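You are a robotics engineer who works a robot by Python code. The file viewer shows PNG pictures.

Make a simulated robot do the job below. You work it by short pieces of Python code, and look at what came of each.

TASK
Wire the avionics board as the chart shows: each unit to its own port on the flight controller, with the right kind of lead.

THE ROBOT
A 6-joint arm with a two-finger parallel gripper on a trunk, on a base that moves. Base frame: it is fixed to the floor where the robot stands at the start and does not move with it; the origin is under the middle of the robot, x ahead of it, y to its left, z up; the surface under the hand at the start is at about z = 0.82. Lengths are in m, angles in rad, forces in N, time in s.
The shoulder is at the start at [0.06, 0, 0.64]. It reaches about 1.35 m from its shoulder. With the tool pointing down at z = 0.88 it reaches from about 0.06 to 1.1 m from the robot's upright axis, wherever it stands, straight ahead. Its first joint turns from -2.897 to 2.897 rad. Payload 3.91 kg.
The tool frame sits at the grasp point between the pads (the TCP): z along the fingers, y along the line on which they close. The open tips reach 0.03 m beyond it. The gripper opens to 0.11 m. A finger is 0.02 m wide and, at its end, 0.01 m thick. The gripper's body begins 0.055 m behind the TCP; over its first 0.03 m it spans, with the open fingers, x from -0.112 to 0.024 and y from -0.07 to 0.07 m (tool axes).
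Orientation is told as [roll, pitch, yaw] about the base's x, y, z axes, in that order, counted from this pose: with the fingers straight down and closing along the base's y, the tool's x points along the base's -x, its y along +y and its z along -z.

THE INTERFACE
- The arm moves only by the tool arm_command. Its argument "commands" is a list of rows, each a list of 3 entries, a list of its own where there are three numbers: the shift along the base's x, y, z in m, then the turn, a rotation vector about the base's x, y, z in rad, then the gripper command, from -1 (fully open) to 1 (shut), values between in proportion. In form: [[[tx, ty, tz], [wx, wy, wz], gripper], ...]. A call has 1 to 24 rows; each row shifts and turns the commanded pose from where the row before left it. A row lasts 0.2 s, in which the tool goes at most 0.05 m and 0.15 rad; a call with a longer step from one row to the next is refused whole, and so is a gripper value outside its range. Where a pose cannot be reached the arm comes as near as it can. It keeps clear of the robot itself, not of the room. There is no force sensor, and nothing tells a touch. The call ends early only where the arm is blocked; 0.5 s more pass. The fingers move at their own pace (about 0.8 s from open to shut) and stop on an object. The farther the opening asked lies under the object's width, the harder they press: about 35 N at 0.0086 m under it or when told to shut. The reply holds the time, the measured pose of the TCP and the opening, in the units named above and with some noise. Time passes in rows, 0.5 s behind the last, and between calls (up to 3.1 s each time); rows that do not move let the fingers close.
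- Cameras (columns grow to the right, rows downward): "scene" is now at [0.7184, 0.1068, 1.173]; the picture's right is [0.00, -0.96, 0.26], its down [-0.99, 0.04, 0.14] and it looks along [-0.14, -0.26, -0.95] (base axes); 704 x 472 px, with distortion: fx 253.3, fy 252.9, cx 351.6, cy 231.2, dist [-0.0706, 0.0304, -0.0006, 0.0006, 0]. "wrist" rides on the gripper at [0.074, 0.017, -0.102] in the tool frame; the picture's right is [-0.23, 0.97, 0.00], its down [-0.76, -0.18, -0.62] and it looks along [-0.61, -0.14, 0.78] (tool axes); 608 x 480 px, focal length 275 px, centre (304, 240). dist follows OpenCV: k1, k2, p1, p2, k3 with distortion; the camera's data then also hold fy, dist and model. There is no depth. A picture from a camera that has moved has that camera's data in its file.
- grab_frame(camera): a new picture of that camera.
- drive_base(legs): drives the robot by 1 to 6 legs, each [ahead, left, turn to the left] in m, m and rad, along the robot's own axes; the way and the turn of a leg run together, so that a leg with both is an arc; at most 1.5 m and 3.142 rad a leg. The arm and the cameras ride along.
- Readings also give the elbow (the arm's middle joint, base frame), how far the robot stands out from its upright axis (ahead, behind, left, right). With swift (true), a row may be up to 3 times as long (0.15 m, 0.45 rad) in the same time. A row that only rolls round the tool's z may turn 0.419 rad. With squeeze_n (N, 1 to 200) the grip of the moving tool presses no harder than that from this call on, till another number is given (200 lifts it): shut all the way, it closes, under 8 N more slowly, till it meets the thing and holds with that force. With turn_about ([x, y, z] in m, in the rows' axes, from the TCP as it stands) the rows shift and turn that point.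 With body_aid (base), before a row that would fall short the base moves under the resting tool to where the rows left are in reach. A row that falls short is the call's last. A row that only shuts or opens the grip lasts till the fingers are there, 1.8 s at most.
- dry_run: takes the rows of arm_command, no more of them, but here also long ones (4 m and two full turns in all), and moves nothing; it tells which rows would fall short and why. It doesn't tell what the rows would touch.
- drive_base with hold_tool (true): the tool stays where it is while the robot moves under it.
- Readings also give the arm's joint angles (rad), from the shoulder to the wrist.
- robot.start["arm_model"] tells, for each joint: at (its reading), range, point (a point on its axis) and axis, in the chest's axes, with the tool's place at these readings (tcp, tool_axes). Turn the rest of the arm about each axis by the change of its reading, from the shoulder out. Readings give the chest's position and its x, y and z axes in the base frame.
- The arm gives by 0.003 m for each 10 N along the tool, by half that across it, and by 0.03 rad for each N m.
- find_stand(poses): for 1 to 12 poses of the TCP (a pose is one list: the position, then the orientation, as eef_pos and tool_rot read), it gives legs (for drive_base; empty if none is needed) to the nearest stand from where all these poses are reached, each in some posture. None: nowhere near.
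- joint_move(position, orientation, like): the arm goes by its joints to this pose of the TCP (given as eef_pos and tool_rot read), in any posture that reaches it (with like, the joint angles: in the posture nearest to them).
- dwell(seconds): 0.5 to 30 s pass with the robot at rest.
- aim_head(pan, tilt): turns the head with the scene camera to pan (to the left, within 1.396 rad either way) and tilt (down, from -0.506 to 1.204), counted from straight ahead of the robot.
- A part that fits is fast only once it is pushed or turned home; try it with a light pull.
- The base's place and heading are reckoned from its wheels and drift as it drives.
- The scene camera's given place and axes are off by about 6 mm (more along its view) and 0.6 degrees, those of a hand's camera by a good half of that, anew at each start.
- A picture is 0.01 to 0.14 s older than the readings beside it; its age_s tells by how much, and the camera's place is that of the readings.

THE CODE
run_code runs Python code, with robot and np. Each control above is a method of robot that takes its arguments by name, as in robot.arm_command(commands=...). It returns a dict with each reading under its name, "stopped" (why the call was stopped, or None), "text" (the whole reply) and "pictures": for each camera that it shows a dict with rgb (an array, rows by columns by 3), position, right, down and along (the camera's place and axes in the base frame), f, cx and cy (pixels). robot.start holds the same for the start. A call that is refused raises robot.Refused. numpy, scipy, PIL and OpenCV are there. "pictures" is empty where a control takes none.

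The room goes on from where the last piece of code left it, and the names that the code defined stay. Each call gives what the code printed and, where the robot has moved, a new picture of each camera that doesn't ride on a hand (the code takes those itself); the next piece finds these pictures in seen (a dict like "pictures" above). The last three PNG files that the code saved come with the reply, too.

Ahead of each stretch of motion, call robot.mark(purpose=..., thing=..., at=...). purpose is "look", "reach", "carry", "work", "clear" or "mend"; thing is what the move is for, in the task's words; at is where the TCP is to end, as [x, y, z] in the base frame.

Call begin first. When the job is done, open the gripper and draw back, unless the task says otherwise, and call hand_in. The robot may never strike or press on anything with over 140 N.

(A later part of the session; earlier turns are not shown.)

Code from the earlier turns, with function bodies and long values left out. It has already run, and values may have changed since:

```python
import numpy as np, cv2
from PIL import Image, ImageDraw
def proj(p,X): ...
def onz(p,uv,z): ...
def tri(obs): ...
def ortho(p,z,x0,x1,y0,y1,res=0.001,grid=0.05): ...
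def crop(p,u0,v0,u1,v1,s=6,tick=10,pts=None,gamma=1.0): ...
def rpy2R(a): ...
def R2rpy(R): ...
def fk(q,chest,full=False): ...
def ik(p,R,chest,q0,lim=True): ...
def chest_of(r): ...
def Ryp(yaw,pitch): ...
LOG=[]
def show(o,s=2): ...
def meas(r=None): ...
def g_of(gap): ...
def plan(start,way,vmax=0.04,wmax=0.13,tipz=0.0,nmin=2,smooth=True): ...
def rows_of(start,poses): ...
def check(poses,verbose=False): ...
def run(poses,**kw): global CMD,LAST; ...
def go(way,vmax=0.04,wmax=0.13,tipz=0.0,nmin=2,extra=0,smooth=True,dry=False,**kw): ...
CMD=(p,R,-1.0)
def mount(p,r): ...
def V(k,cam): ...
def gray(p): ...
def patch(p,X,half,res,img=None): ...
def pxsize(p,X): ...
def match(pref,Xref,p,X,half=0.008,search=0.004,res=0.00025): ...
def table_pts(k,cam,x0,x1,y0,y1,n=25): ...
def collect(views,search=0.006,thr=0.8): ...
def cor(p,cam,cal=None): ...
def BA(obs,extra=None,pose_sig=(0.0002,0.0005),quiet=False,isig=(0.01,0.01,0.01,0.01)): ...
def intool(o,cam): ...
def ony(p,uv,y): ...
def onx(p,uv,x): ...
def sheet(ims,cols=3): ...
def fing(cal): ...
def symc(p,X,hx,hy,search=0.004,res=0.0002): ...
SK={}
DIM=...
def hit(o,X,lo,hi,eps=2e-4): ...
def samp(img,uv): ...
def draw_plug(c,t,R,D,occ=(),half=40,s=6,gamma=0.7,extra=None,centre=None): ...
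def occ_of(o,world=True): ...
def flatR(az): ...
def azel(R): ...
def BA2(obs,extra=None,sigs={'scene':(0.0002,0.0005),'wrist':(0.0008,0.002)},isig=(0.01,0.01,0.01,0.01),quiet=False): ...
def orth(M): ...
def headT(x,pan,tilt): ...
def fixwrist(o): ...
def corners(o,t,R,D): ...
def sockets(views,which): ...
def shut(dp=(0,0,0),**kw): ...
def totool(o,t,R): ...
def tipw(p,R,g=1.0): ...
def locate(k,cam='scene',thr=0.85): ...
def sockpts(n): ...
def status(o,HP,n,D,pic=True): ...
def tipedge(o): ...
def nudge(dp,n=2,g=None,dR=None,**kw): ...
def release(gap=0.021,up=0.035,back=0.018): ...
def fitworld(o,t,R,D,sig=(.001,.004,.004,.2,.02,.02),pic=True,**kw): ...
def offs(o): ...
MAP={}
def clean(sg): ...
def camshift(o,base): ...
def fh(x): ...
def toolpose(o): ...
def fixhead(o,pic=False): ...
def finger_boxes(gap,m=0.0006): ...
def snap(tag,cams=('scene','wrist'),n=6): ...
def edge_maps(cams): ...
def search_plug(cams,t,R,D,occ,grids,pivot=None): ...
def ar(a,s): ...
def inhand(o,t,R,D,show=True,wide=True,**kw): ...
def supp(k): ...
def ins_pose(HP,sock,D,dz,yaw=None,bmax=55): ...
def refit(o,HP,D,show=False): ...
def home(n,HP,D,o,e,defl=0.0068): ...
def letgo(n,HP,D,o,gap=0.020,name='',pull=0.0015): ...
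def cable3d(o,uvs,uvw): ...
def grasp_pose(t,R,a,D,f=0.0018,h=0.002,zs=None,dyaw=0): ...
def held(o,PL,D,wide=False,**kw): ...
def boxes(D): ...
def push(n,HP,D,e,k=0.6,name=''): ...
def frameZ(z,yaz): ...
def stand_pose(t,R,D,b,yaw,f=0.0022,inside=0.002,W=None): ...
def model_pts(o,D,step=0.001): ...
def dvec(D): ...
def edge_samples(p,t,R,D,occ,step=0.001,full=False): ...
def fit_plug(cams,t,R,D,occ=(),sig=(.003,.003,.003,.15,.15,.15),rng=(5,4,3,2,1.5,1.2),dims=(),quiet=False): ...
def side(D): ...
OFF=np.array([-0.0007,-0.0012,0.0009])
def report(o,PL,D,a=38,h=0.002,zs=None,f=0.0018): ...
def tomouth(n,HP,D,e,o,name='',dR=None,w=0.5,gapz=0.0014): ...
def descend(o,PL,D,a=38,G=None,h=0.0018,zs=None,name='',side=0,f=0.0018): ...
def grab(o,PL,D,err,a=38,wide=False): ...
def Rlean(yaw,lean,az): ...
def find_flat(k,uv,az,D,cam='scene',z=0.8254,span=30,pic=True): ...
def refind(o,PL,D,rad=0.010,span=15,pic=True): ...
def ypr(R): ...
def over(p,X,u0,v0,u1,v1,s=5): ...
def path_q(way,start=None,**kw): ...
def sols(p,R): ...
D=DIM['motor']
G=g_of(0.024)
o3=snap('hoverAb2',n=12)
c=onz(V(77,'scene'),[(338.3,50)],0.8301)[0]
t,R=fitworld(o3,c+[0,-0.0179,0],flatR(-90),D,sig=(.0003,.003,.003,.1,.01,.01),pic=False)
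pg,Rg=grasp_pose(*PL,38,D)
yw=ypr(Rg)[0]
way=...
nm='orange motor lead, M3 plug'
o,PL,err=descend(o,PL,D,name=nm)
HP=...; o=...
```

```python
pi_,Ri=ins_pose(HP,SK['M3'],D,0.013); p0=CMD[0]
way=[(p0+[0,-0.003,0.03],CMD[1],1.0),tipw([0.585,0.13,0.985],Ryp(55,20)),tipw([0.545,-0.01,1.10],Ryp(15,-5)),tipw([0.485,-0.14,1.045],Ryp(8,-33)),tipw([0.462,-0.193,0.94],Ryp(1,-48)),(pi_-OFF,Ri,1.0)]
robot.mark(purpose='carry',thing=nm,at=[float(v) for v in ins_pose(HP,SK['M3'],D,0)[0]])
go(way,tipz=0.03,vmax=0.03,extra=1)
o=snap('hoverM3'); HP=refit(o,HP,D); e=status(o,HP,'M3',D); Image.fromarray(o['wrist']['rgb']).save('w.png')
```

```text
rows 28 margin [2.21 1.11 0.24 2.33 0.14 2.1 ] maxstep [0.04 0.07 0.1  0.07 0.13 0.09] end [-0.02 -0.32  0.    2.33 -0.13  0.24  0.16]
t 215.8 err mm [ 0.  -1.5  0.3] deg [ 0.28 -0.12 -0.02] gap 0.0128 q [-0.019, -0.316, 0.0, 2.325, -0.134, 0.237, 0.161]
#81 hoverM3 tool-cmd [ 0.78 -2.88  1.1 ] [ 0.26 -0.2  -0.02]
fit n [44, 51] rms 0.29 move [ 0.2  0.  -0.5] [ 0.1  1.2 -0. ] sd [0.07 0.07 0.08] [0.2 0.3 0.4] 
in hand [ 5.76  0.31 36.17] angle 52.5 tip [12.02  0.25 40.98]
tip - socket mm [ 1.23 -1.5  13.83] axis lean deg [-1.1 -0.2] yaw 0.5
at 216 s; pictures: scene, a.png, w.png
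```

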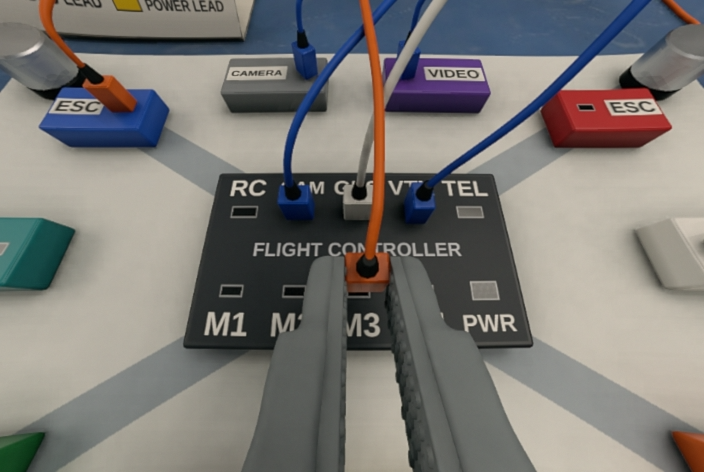

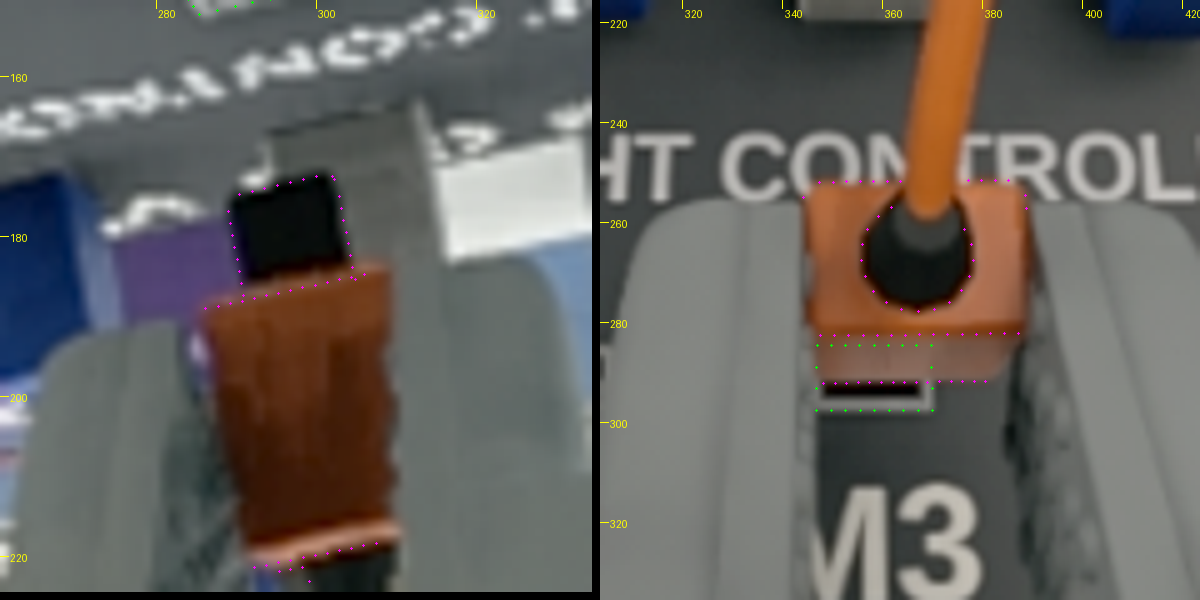

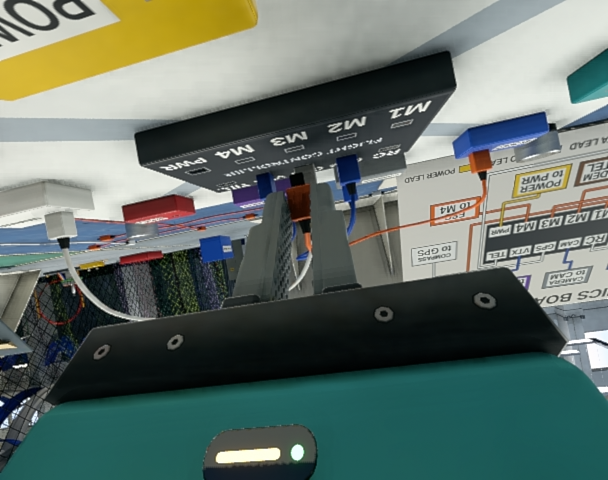

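```python
o,e=tomouth('M3',HP,D,e,o,name=nm)
```

```text
t 216.9 err mm [ 1.3 -0.7  1.6] deg [ 0.18 -0.12 -0.04] gap 0.0128 q [-0.023, -0.309, 0.0, 2.342, -0.157, 0.213, 0.185]
#82 mouthM3 tool-cmd [ 0.76 -2.61  1.23] [ 0.2  -0.19  0.04]
tip - socket mm [ 0.71 -0.58  1.62] axis lean deg [-1.1 -0.2] yaw 0.5
at 217 s; pictures: scene, a.png
```

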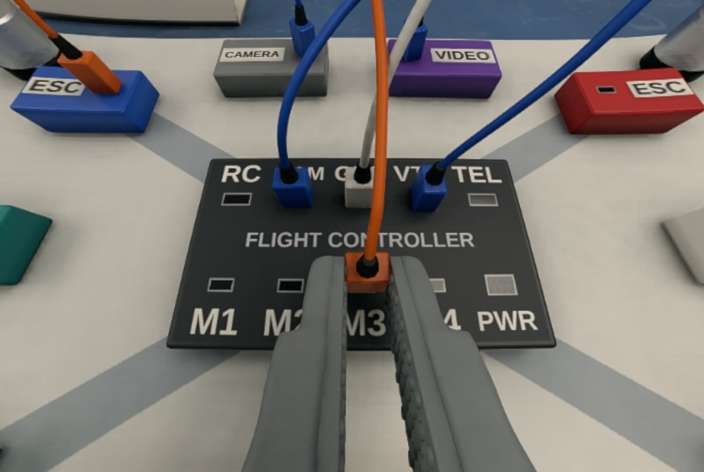

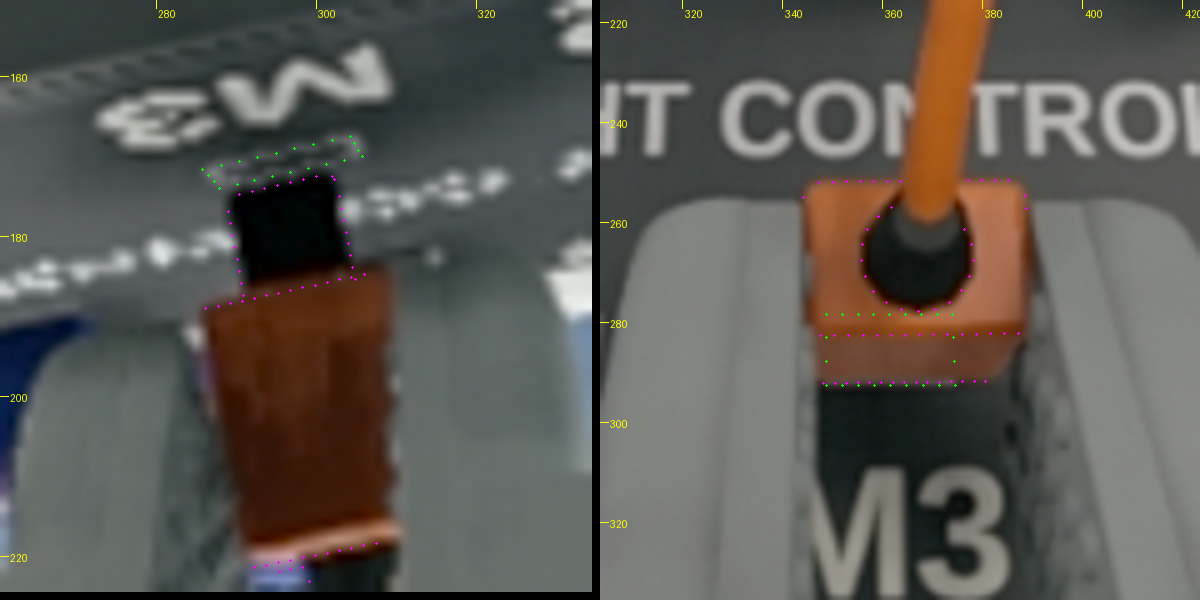

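```python
o,e,ok=push('M3',HP,D,e,k=0.7,name=nm); print(ok)
```

```text
t 218.2 err mm [-1.  -1.4  3.9] deg [ 0.31 -0.58 -0.49] gap 0.0128 q [-0.026, -0.307, 0.0, 2.353, -0.215, 0.197, 0.251]
#83 enterM3 tool-cmd [ 0.06 -2.51  4.  ] [ 0.33 -0.54 -0.44]
tip - socket mm [-0.27 -0.2  -2.88] axis lean deg [-0.7 -0.1] yaw 0.1
t 219.1 err mm [-1.  -0.9  8.2] deg [ 0.37 -0.87 -0.4 ] gap 0.0128 q [-0.026, -0.304, 0.0, 2.363, -0.241, 0.175, 0.278]
#84 homeM3 tool-cmd [-0.25 -2.39  8.05] [ 0.35 -1.04 -0.41]
tip - socket mm [-0.28 -0.06 -7.73] axis lean deg [-0.2 -0.1] yaw 0.1
True
at 219 s; pictures: scene, a.png
```

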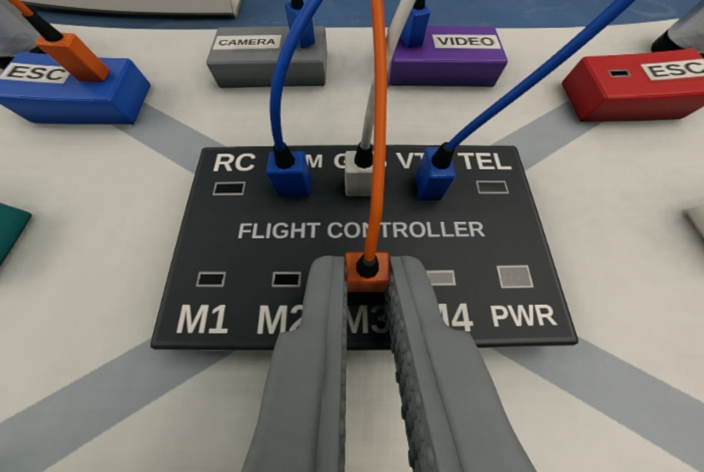

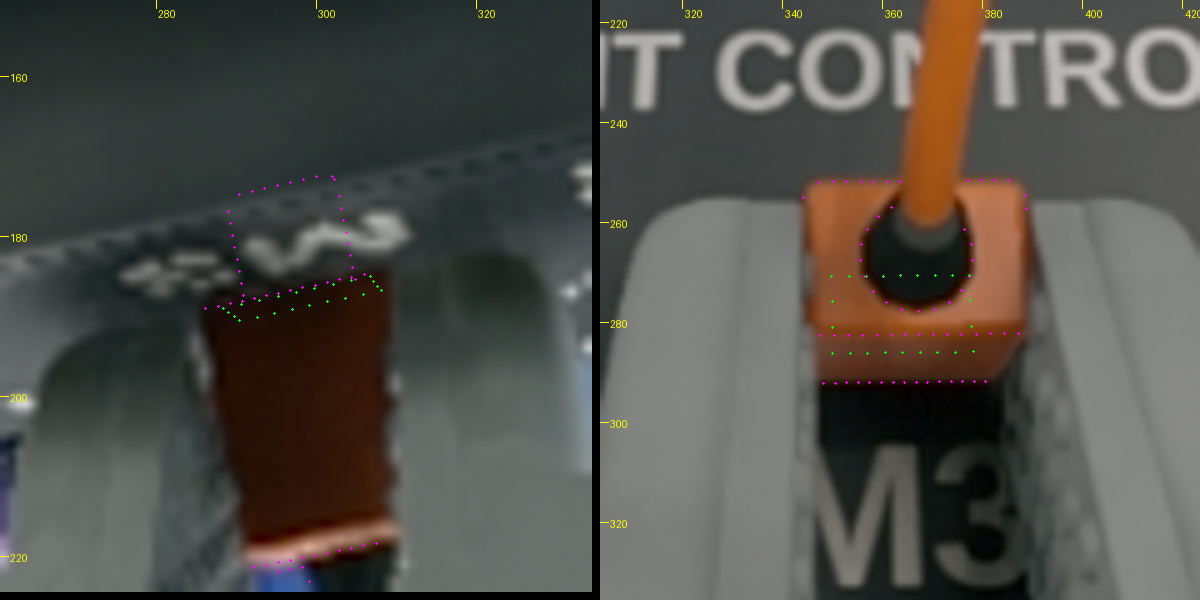

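```python
def bestview(X,ks,minh=0.0):
    out=[]
    for k in ks:
        for c in ('scene','wrist'):
            if c not in LOG[k]: continue
            p=V(k,c); uv=proj(p,np.array([X]))[0]; h,w=p['rgb'].shape[:2]
            if not(np.isfinite(uv).all() and 25<uv[0]<w-25 and 25<uv[1]<h-25): continue
            if c=='wrist' and (uv[1]>330-uv[0]*0.11 or (215<uv[0]<375 and uv[1]>170)): continue
            if c=='scene' and 230<uv[0]<520 and uv[1]>245: continue
            d=X-p['position']; dist=np.linalg.norm(d); out.append((dist/max(0.05,-d[2]/dist)**1.0,k,c))
    return sorted(out)
ims=[]
from PIL import ImageDraw
for n in ('Aleft','Aright','W2near','W2far','Bleft','Bright','Cleft','Cright','Dnear','Dfar','Yright','B1near'):
    t,R,_=MAP[n]; c=t-R[:,2]*0.035
    ks=range(0,66) if n!='B1near' else range(0,26)
    if n[0]!='A' and n!='B1near': ks=range(0,len(LOG))
    b=bestview(c,ks)[0]; p=V(b[1],b[2]); 
    s=np.linspace(0.018,-0.10,470); w=np.linspace(-0.022,0.022,176); y=np.cross([0,0,1],R[:,2])
    X=t[None,None]+s[None,:,None]*R[:,2]+w[:,None,None]*y; X[...,2]=0.8245
    uv=np.nan_to_num(proj(p,X.reshape(-1,3))).reshape(176,470,2).astype(np.float32)
    im=Image.fromarray(cv2.remap(p['rgb'],uv[...,0],uv[...,1],cv2.INTER_CUBIC)); d=ImageDraw.Draw(im); d.text((3,3),'%s #%d %s'%(n,b[1],b[2]),fill=(255,255,0))
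    for x in range(0,470,12): d.point((x,88),fill=(255,0,255))
    ims.append(im)
sheet(ims,2).save('a.png')
```

```text
at 219 s; pictures: a.png
```

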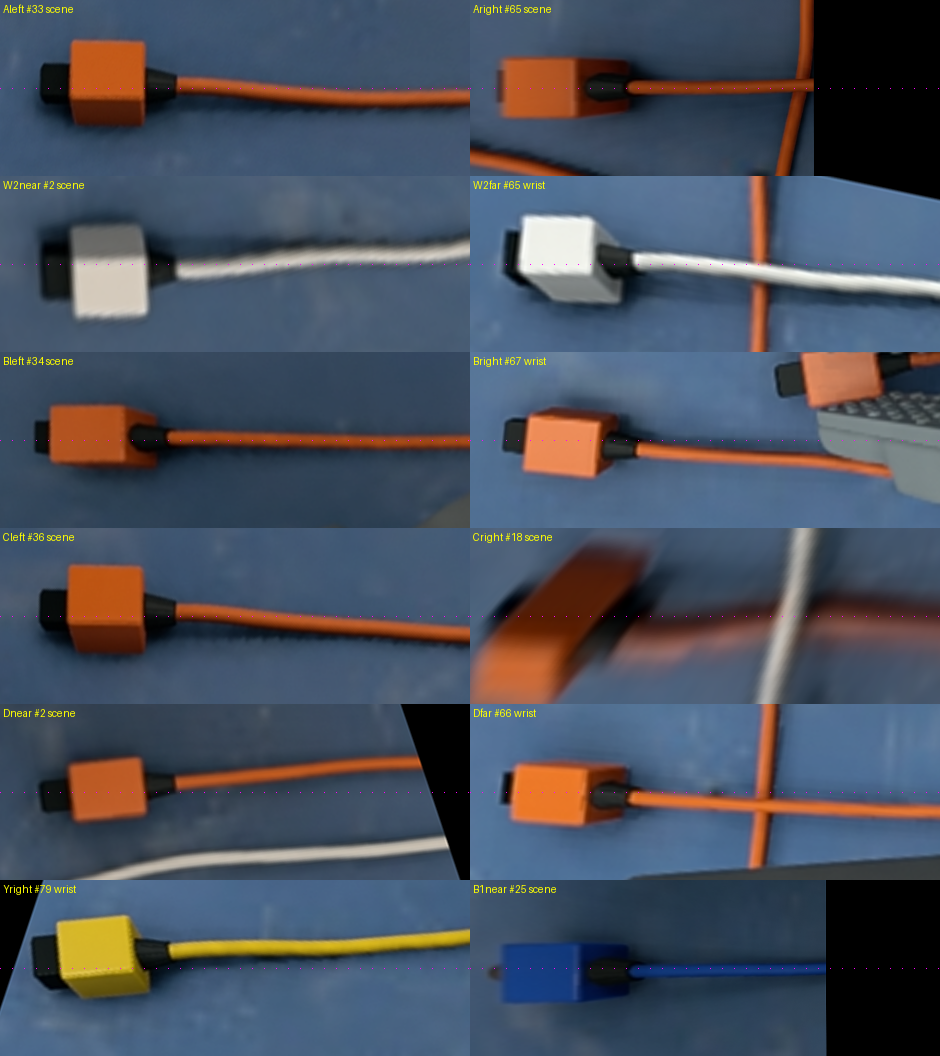

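```python
out=letgo('M3',HP,D,o,gap=0.020,name=nm)
if out is not None:
    D=DIM['data']; PL=(MAP['W2near'][0].copy(),flatR(178)); PL[0][2]=0.8254
    pg,Rg=grasp_pose(*PL,39,D); G=g_of(0.024); nm='white data lead for the RECEIVER'
    robot.mark(purpose='reach',thing=nm,at=[float(v) for v in pg])
    go([out,tipw([0.415,-0.25,0.945],Ryp(0,-46),G),tipw([0.40,-0.44,0.98],Ryp(0,-28),G),tipw([0.49,-0.63,0.95],Ryp(-1,12),G),(pg+[0,0,0.04]-OFF,Rg,G)],tipz=0.03,extra=1)
    o=snap('hoverW2'); PL=refind(o,PL,D); Image.fromarray(o['wrist']['rgb']).save('w.png')
```

```text
t 219.8 err mm [-0.9 -1.9  0.2] deg [ 0.26  0.22 -0.59] gap 0.0128 q [-0.028, -0.302, 0.0, 2.353, -0.216, 0.202, 0.253]
#85 pullM3 tool-cmd [ 0.39 -2.32  0.08] [ 0.3   0.12 -0.49]
tip - socket mm [-0.35 -0.05 -7.66] axis lean deg [-1.4 -0.1] yaw 0.0
t 220.5 err mm [-0.9 -1.5  1.5] deg [ 0.28 -0.24 -0.48] gap 0.0198 q [-0.026, -0.304, 0.0, 2.353, -0.216, 0.197, 0.251]
rows 20 margin [2.25 1.04 0.21 2.51 0.01 2.34] maxstep [0.1  0.1  0.11 0.17 0.12 0.21] end [ 0.56  0.64  0.    1.09 -0.35  2.   -0.57]
NOT MOVED
#86 hoverW2 tool-cmd [ 1.14 -3.23  1.61] [ 0.3  -0.26 -0.49]
fit n [92, 0] rms 0.24 move [ 1.8 -0.2 -3.6] [-15.5  -3.5  -2. ] sd [0.38 2.74 2.52] [5.2 0.8 0.8] 
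plug [ 564.6 -699.   827.2] [147.4  -3.2   2.5]
at 220 s; pictures: scene, a.png, w.png
```

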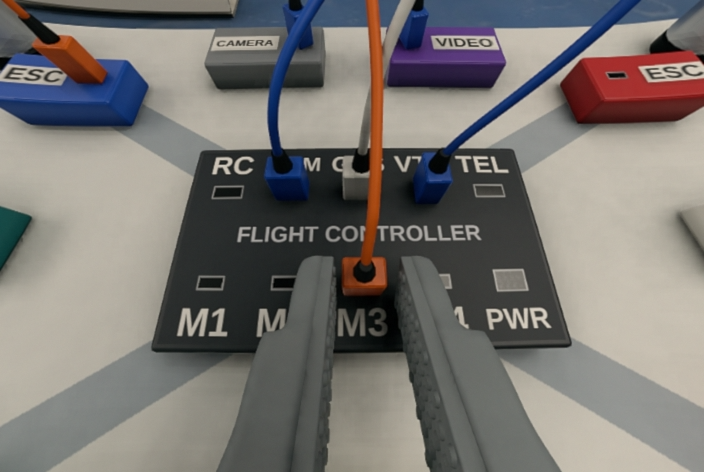

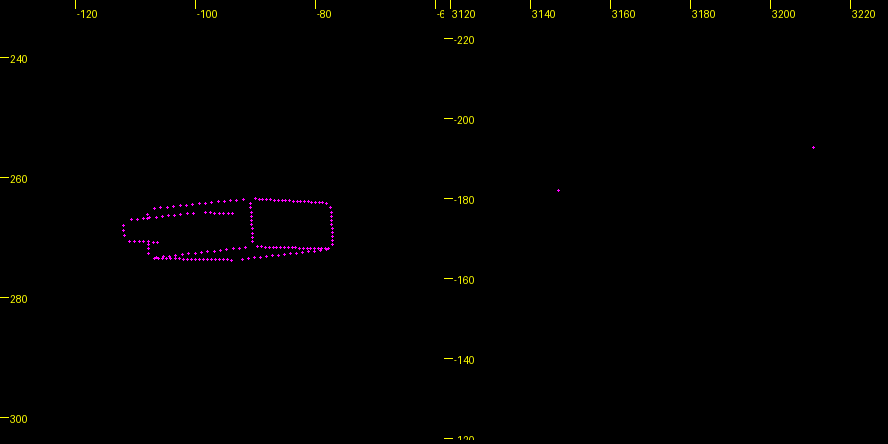

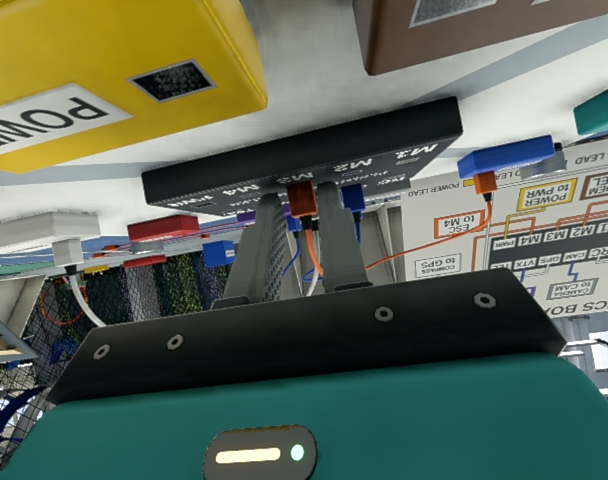

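```python
PL=(MAP['W2near'][0].copy(),flatR(178)); PL[0][2]=0.8254
pg,Rg=grasp_pose(*PL,38,D); print(sols(pg,Rg))
ph,Rh=grasp_pose(*PL,34,D)
go([out,tipw([0.415,-0.25,0.945],Ryp(0,-46),G),tipw([0.40,-0.44,0.98],Ryp(0,-28),G),tipw([0.49,-0.63,0.95],Ryp(-1,10),G),(ph+[0,0,0.036]-OFF,Rh,G)],tipz=0.03,extra=1)
o=snap('hoverW2'); PL=refind(o,PL,D); Image.fromarray(o['wrist']['rgb']).save('w.png')
```

```text
[[0.56, 0.64, 0.0, 1.16, -0.33, 1.93, -0.54], [0.56, 0.64, 0.0, 1.16, 2.81, -1.93, 2.6]]
rows 20 margin [2.24 1.04 0.21 2.55 0.09 2.34] maxstep [0.1  0.1  0.11 0.17 0.12 0.21] end [ 0.57  0.61  0.    1.13 -0.3   1.92 -0.55]
t 225.5 err mm [-0.  -3.  -1.3] deg [-0.33 -0.01 -0.35] gap 0.0237 q [0.569, 0.593, 0.0, 1.141, -0.305, 1.913, -0.548]
#87 hoverW2 tool-cmd [ 1.48 -3.69 -0.57] [-0.35 -0.06 -0.29]
fit n [93, 112] rms 0.3 move [-0.1 -0.5 -0.1] [ 1.3 -0.5  0. ] sd [0.08 0.07 0.07] [0.2 0.3 0.5] 
plug [ 551.4 -690.4  825.3] [179.3  -0.5  -0. ]
at 226 s; pictures: scene, a.png, w.png
```

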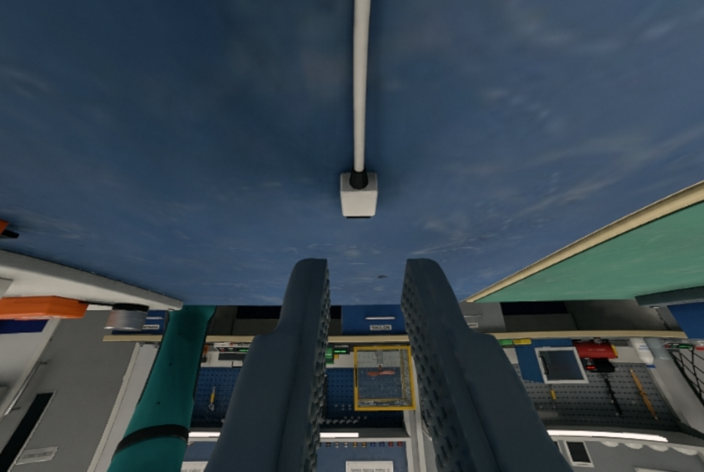

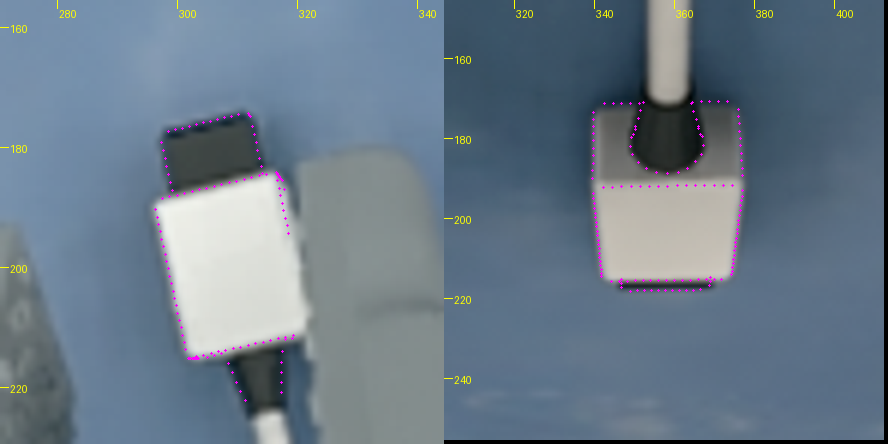

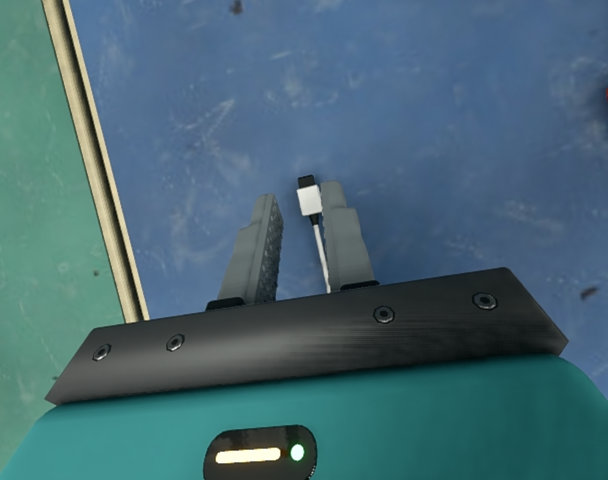

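```python
PL=(PL[0],flatR(azel(PL[1])[0]))
o,PL,err=descend(o,PL,D,a=38.5,name=nm,f=0.002)
if np.abs(err).max()<0.003: o,HP=grab(o,PL,D,err)
```

```text
rows 4 margin [2.29 1.43 1.11 2.52 0.08 2.44] maxstep [0.01 0.01 0.01 0.02 0.01 0.01] end [ 0.55  0.63  0.    1.17 -0.35  1.92 -0.56]
t 226.9 err mm [-0.8 -2.   0. ] deg [-0.09  0.   -0.26] gap 0.0237 q [0.559, 0.621, 0.0, 1.178, -0.347, 1.915, -0.557]
#88 down tool-cmd [ 0.06 -3.41 -0.09] [-0.18 -0.04 -0.15]
fit n [139, 90] rms 0.28 move [0.1 0.  0. ] [-0.4  0.2 -1.8] sd [0.06 0.06 0.05] [0.2 0.3 0.4] 
plug [ 551.4 -690.4  825.5] [178.9   0.2   1.8]
c1: s 0.8 depth 9.1 side -1.1 | c2 behind front 1.9 | z of c1 821.1
off [-0.1 -1.1 -1.1] yaw off 0.2
t 227.6 err mm [-0.9 -1.9  0.2] deg [-0.09  0.   -0.2 ] gap 0.0128 q [0.557, 0.62, 0.0, 1.178, -0.347, 1.918, -0.557]
#89 shut tool-cmd [-0.01 -2.97  0.59] [-0.12  0.01 -0.15]
expected angle 51.7 [ 5.6  0.  37.8]
fit n [55, 44] rms 0.28 move [-0.1  0.3 -0.1] [ 0.3 -0.9  0.2] sd [0.06 0.09 0.06] [0.3 0.2 0.5] 
in hand [ 5.71  0.26 37.47] angle 51.8 side tilt -0.3 twist 0.2 tip [11.6   0.22 42.11]
c1: s 0.9 depth 7.9 side 0.0 | c2 behind front 1.8 | z of c1 822.7
at 228 s; pictures: scene, a.png
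```

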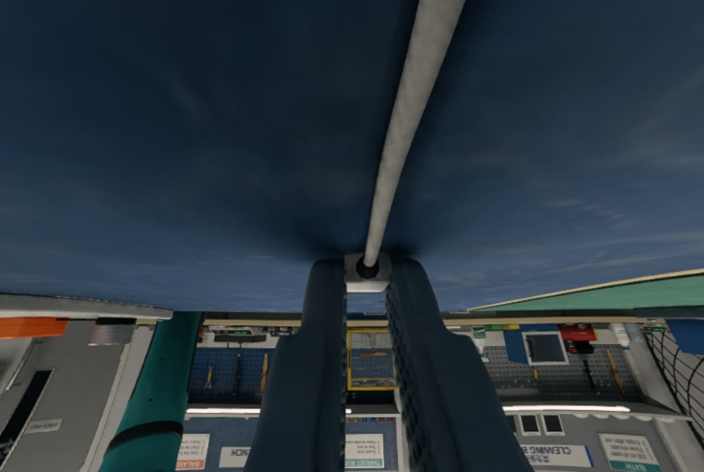

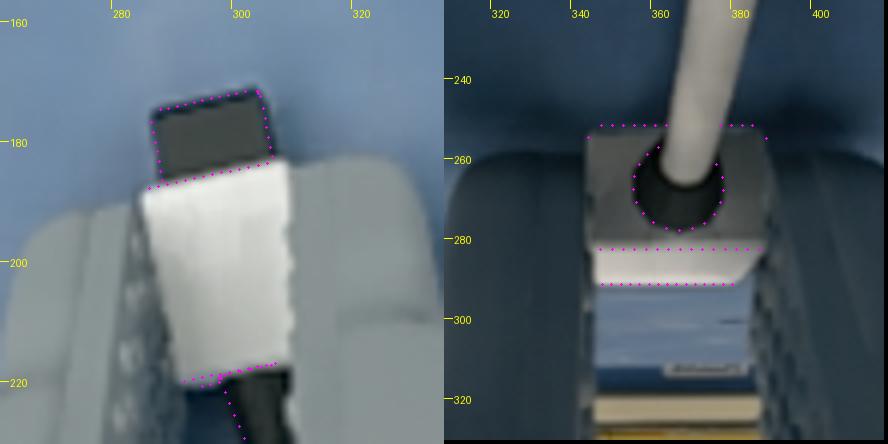

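```python
p0=CMD[0]
way=[(p0+[0.002,0,0.025],Ryp(-1,35),1.0),tipw([0.615,-0.685,0.97],Ryp(-3,8)),tipw([0.70,-0.67,1.12],Ryp(-5,-18)),tipw([0.68,-0.57,1.27],Ryp(-5,-32)),tipw([0.59,-0.34,1.34],Ryp(0,-32)),tipw([0.555,0.0,1.33],Ryp(0,-32)),tipw([0.55,0.285,1.20],Ryp(0,-28))]
robot.mark(purpose='carry',thing=nm,at=[float(v) for v in ins_pose(HP,SK['uRX'],D,0)[0]])
go(way,tipz=0.03,vmax=0.04,extra=1)
o=snap('hangW2',n=1); Image.fromarray(o['wrist']['rgb']).save('w.png')
```

```text
rows 39 margin [2.12 1.44 0.58 2.52 0.09 2.29] maxstep [0.07 0.06 0.09 0.07 0.05 0.07] end [-0.75  0.29  0.    0.97 -0.33  1.51  0.71]
t 237.6 err mm [1.3 0.2 1.4] deg [ 0.2  -0.08 -0.18] gap 0.0128 q [-0.742, 0.281, 0.0, 0.97, -0.328, 1.517, 0.712]
#90 hangW2 tool-cmd [ 1.52 -1.53  1.66] [ 0.17 -0.18 -0.35]
at 238 s; pictures: scene, w.png
```

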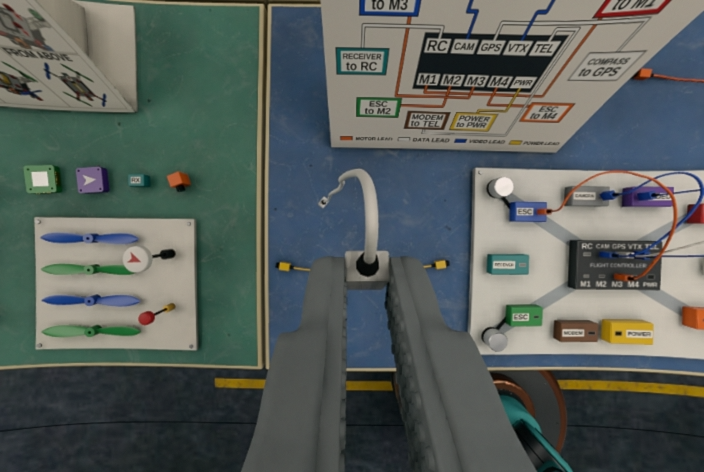

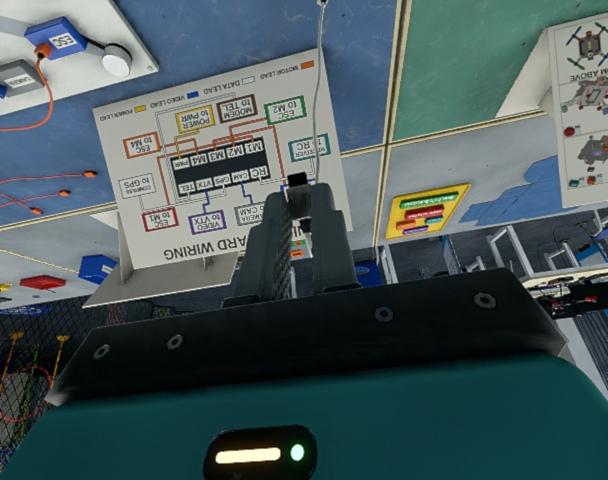

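```python
o=snap('hangW2b',n=1); show(o,2)
sheet([crop(V(90,'scene'),300,160,400,230,s=7),crop(V(91,'scene'),300,160,400,230,s=7),crop(V(90,'wrist'),270,0,370,60,s=7),crop(V(91,'wrist'),270,0,370,60,s=7)],2).save('a.png')
print(tri([(V(90,'scene'),(323,204)),(V(90,'wrist'),(322,2))]))
```

```text
#91 hangW2b tool-cmd [ 1.42 -1.62  1.65] [ 0.17 -0.18 -0.36]
(array([0.59735247, 0.32605517, 0.93337501]), [array([0.05, 0.  ]), array([ 0.06, -0.01])])
at 241 s; pictures: s.png, w.png, a.png
```

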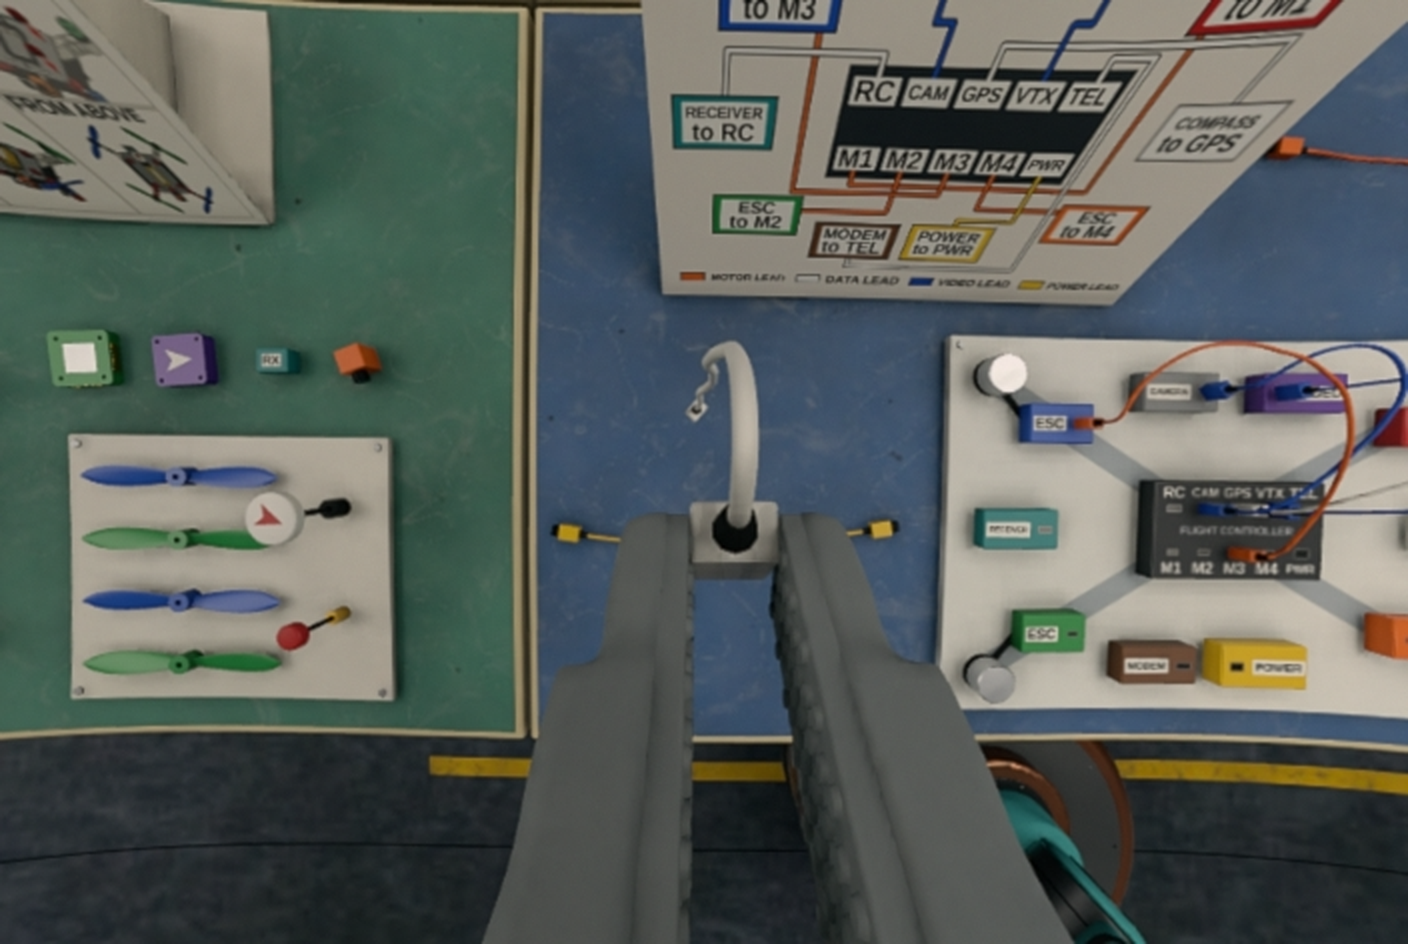

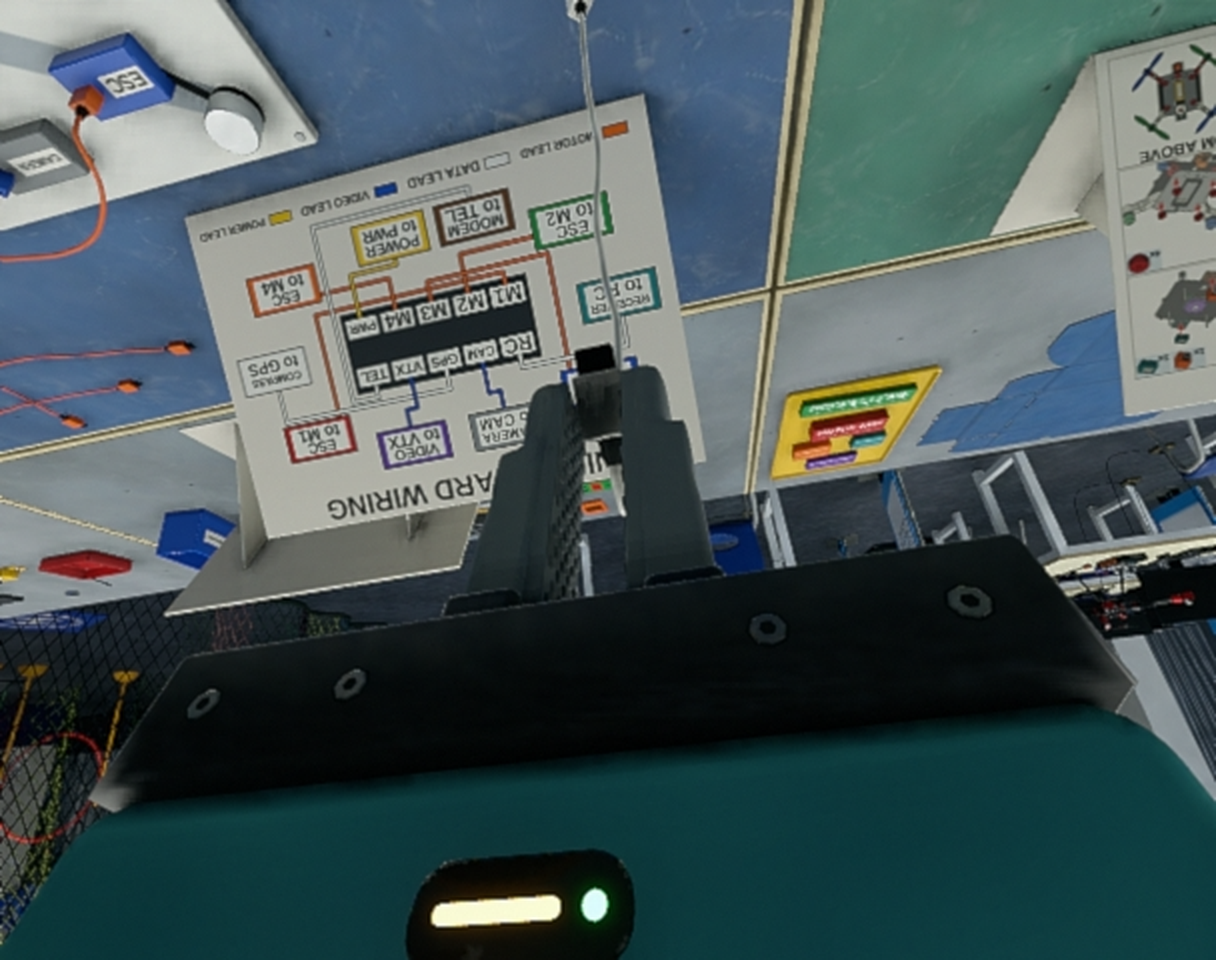

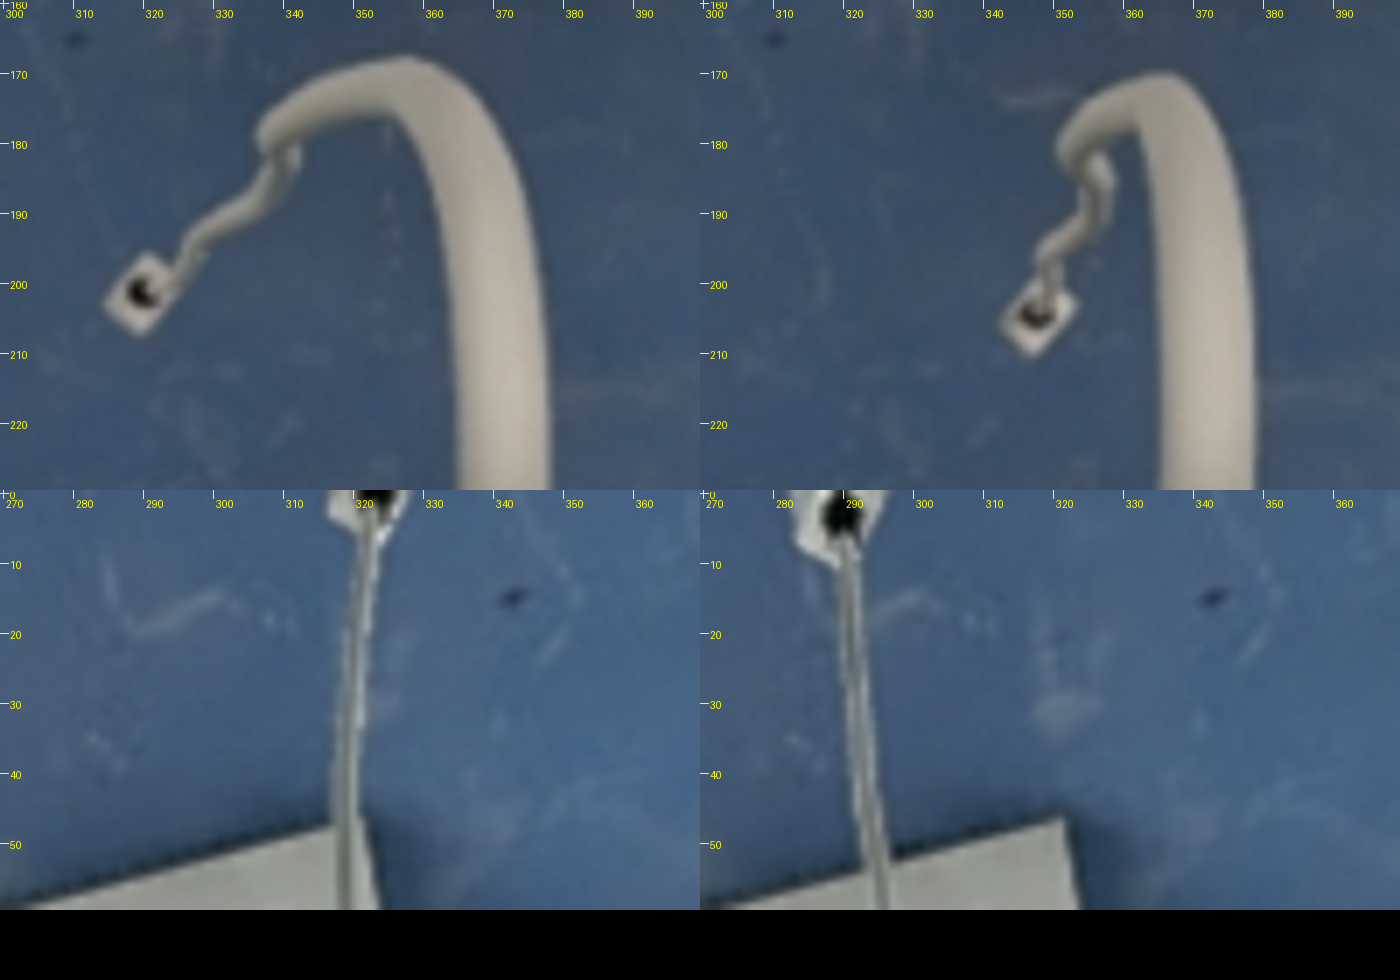

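```python
pi_,Ri=ins_pose(HP,SK['uRX'],D,0.011,bmax=51.2)
way=[tipw([0.578,0.295,1.145],Ryp(0,-30)),tipw([0.545,0.26,1.08],Ryp(0,-33)),tipw([0.52,0.165,1.005],Ryp(0,-40)),tipw([0.503,0.04,0.94],Ryp(0,-47)),(pi_-OFF+[0,0.004,0.028],Ri,1.0),(pi_-OFF+[0,0.001,0],Ri,1.0)]
go(way,tipz=0.03,vmax=0.025,extra=1)
o=snap('hoverRX'); HP=refit(o,HP,D); e=status(o,HP,'uRX',D); Image.fromarray(o['wrist']['rgb']).save('w.png')
```

```text
rows 23 margin [2.12 1.26 0.34 1.91 0.49 1.79] maxstep [0.03 0.04 0.1  0.08 0.07 0.08] end [-0.44 -0.19  0.    2.23 -0.95  0.44  1.21]
t 246.7 err mm [-1.3 -3.   2.1] deg [ 0.36  0.08 -0.22] gap 0.0128 q [-0.435, -0.199, 0.0, 2.231, -0.944, 0.438, 1.203]
#92 hoverRX tool-cmd [ 0.3  -4.11  1.97] [ 0.37 -0.   -0.18]
fit n [49, 47] rms 0.28 move [-0.2 -0.1  0.2] [ 0.1  0.5 -0.3] sd [0.07 0.06 0.08] [0.2 0.3 0.4] 
in hand [ 5.78  0.21 37.73] angle 52.3 tip [11.72  0.15 42.31]
tip - socket mm [ 1.06 -1.85 11.86] axis lean deg [-1.1 -0. ] yaw -0.1
at 247 s; pictures: scene, a.png, w.png
```

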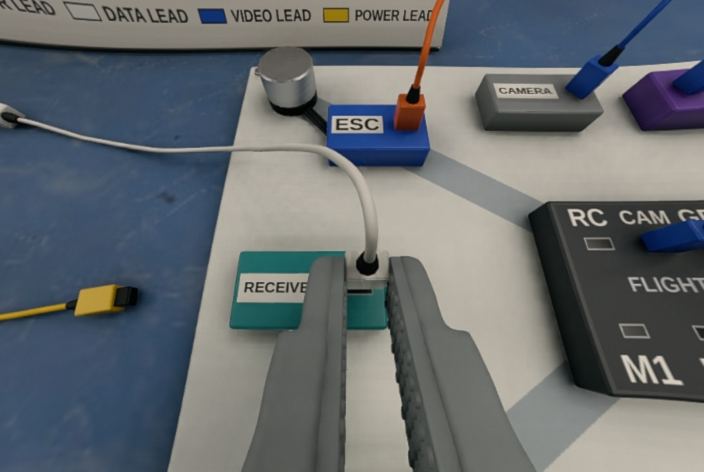

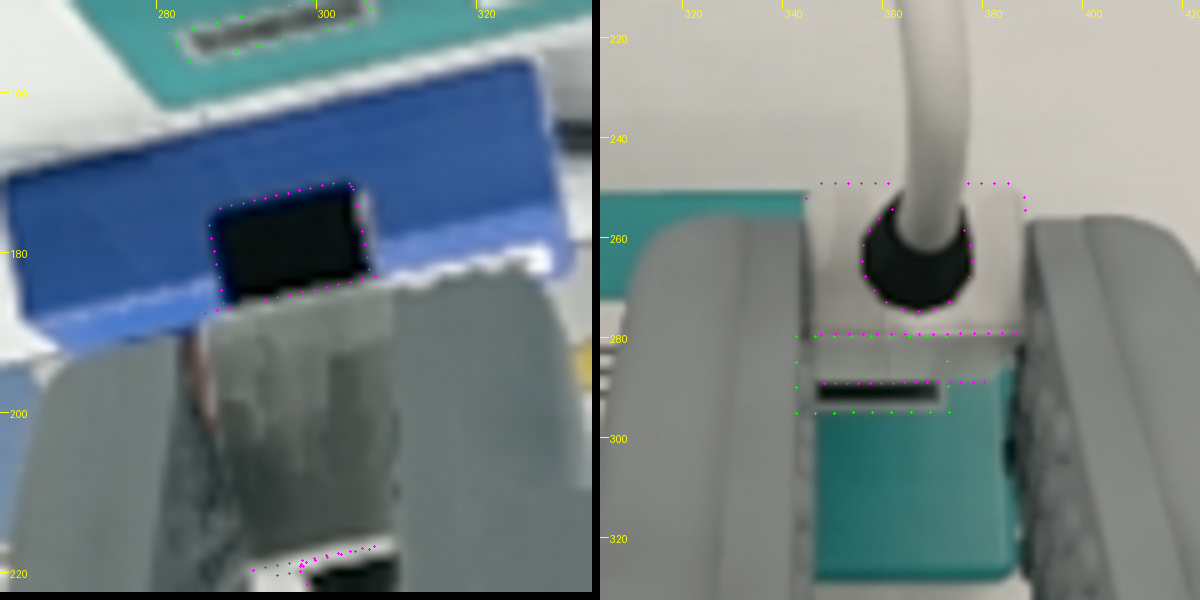

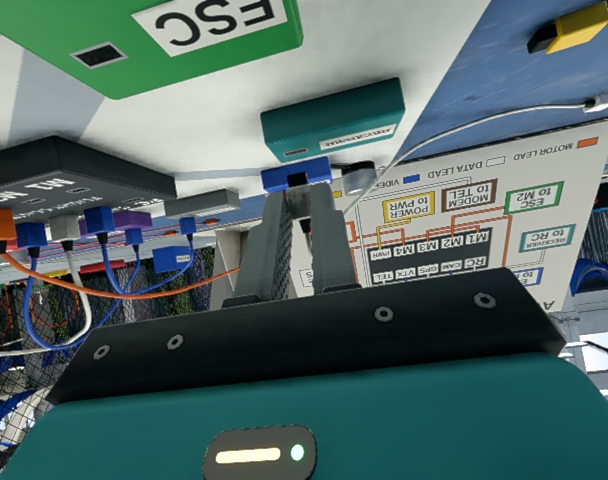

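```python
print(np.array([offs(l) for l in LOG[65:]])[[0,1,5,6,11,13,14,16,17,22,23,25,27]]*1e3)
OFF=np.array([0.0002,-0.0028,0.0010]); nm='white data lead, RECEIVER plug'
o,e=tomouth('uRX',HP,D,e,o,name=nm,w=0.3)
```

```text
[[ 0.7229828  -2.27586643 -0.05035764]
 [ 0.88347909 -0.73441407  0.82262564]
 [-0.61101674 -2.21165819  1.10697223]
 [-0.11104717 -3.28189236  2.12638081]
 [ 1.61462963 -2.48703385  1.19856396]
 [ 0.07345708 -1.11266952  0.5528492 ]
 [ 0.02893879 -2.11646553  1.02329305]
 [ 0.77537624 -2.87810236  1.09989343]
 [ 0.75627404 -2.61398002  1.22646439]
 [ 1.47772916 -3.69109211 -0.56641839]
 [ 0.0579878  -3.40583401 -0.09309215]
 [ 1.5165837  -1.52983478  1.6563464 ]
 [ 0.29718533 -4.11462733  1.97184921]]
t 247.8 err mm [ 0.1 -1.2  2.3] deg [ 0.4   0.08 -0.18] gap 0.0128 q [-0.44, -0.19, 0.0, 2.244, -0.988, 0.429, 1.253]
#93 mouthuRX tool-cmd [ 0.6  -2.87  1.14] [ 0.37  0.02 -0.19]
tip - socket mm [0.32 0.85 0.85] axis lean deg [-1.1 -0. ] yaw -0.1
at 248 s; pictures: scene, a.png
```

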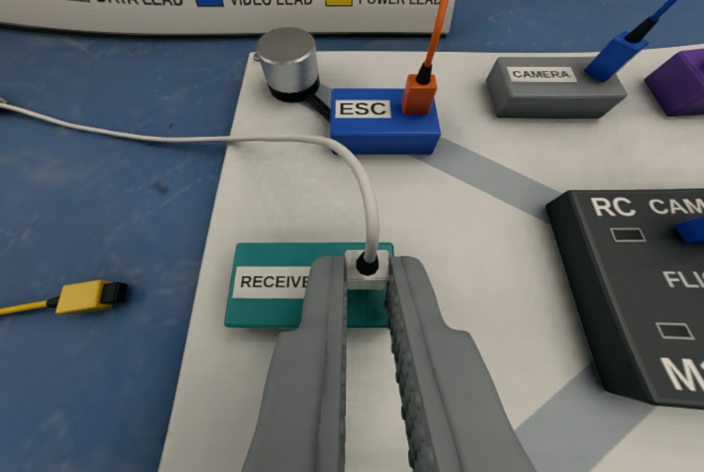

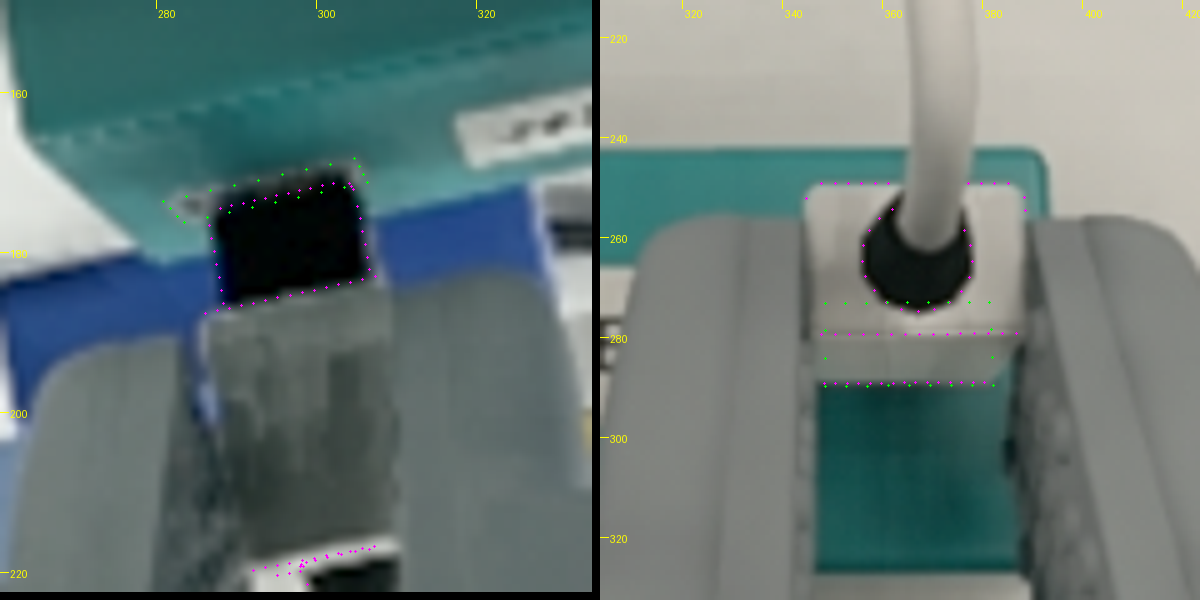

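```python
o,e,ok=push('uRX',HP,D,e,k=0.9,name=nm); print(ok, cor(o['wrist'],'wrist')['position'])
```

```text
t 249.0 err mm [ 0.2 -0.   3.4] deg [ 0.31 -0.43 -0.27] gap 0.0128 q [-0.442, -0.188, 0.0, 2.255, -1.028, 0.422, 1.295]
#94 enteruRX tool-cmd [ 0.12 -2.64  3.72] [ 0.33 -0.44 -0.25]
tip - socket mm [-0.16  0.26 -3.02] axis lean deg [-0.7 -0.1] yaw -0.1
t 250.0 err mm [ 0.  -3.4  7.1] deg [ 0.3  -1.12 -0.21] gap 0.0128 q [-0.442, -0.185, 0.0, 2.265, -1.082, 0.412, 1.351]
#95 homeuRX tool-cmd [-0.24 -2.78  7.49] [ 0.4  -1.06 -0.17]
tip - socket mm [-0.14  0.2  -8.22] axis lean deg [-0.1 -0. ] yaw -0.1
True [0.34211279 0.0040067  0.8793955 ]
at 250 s; pictures: scene, a.png
```

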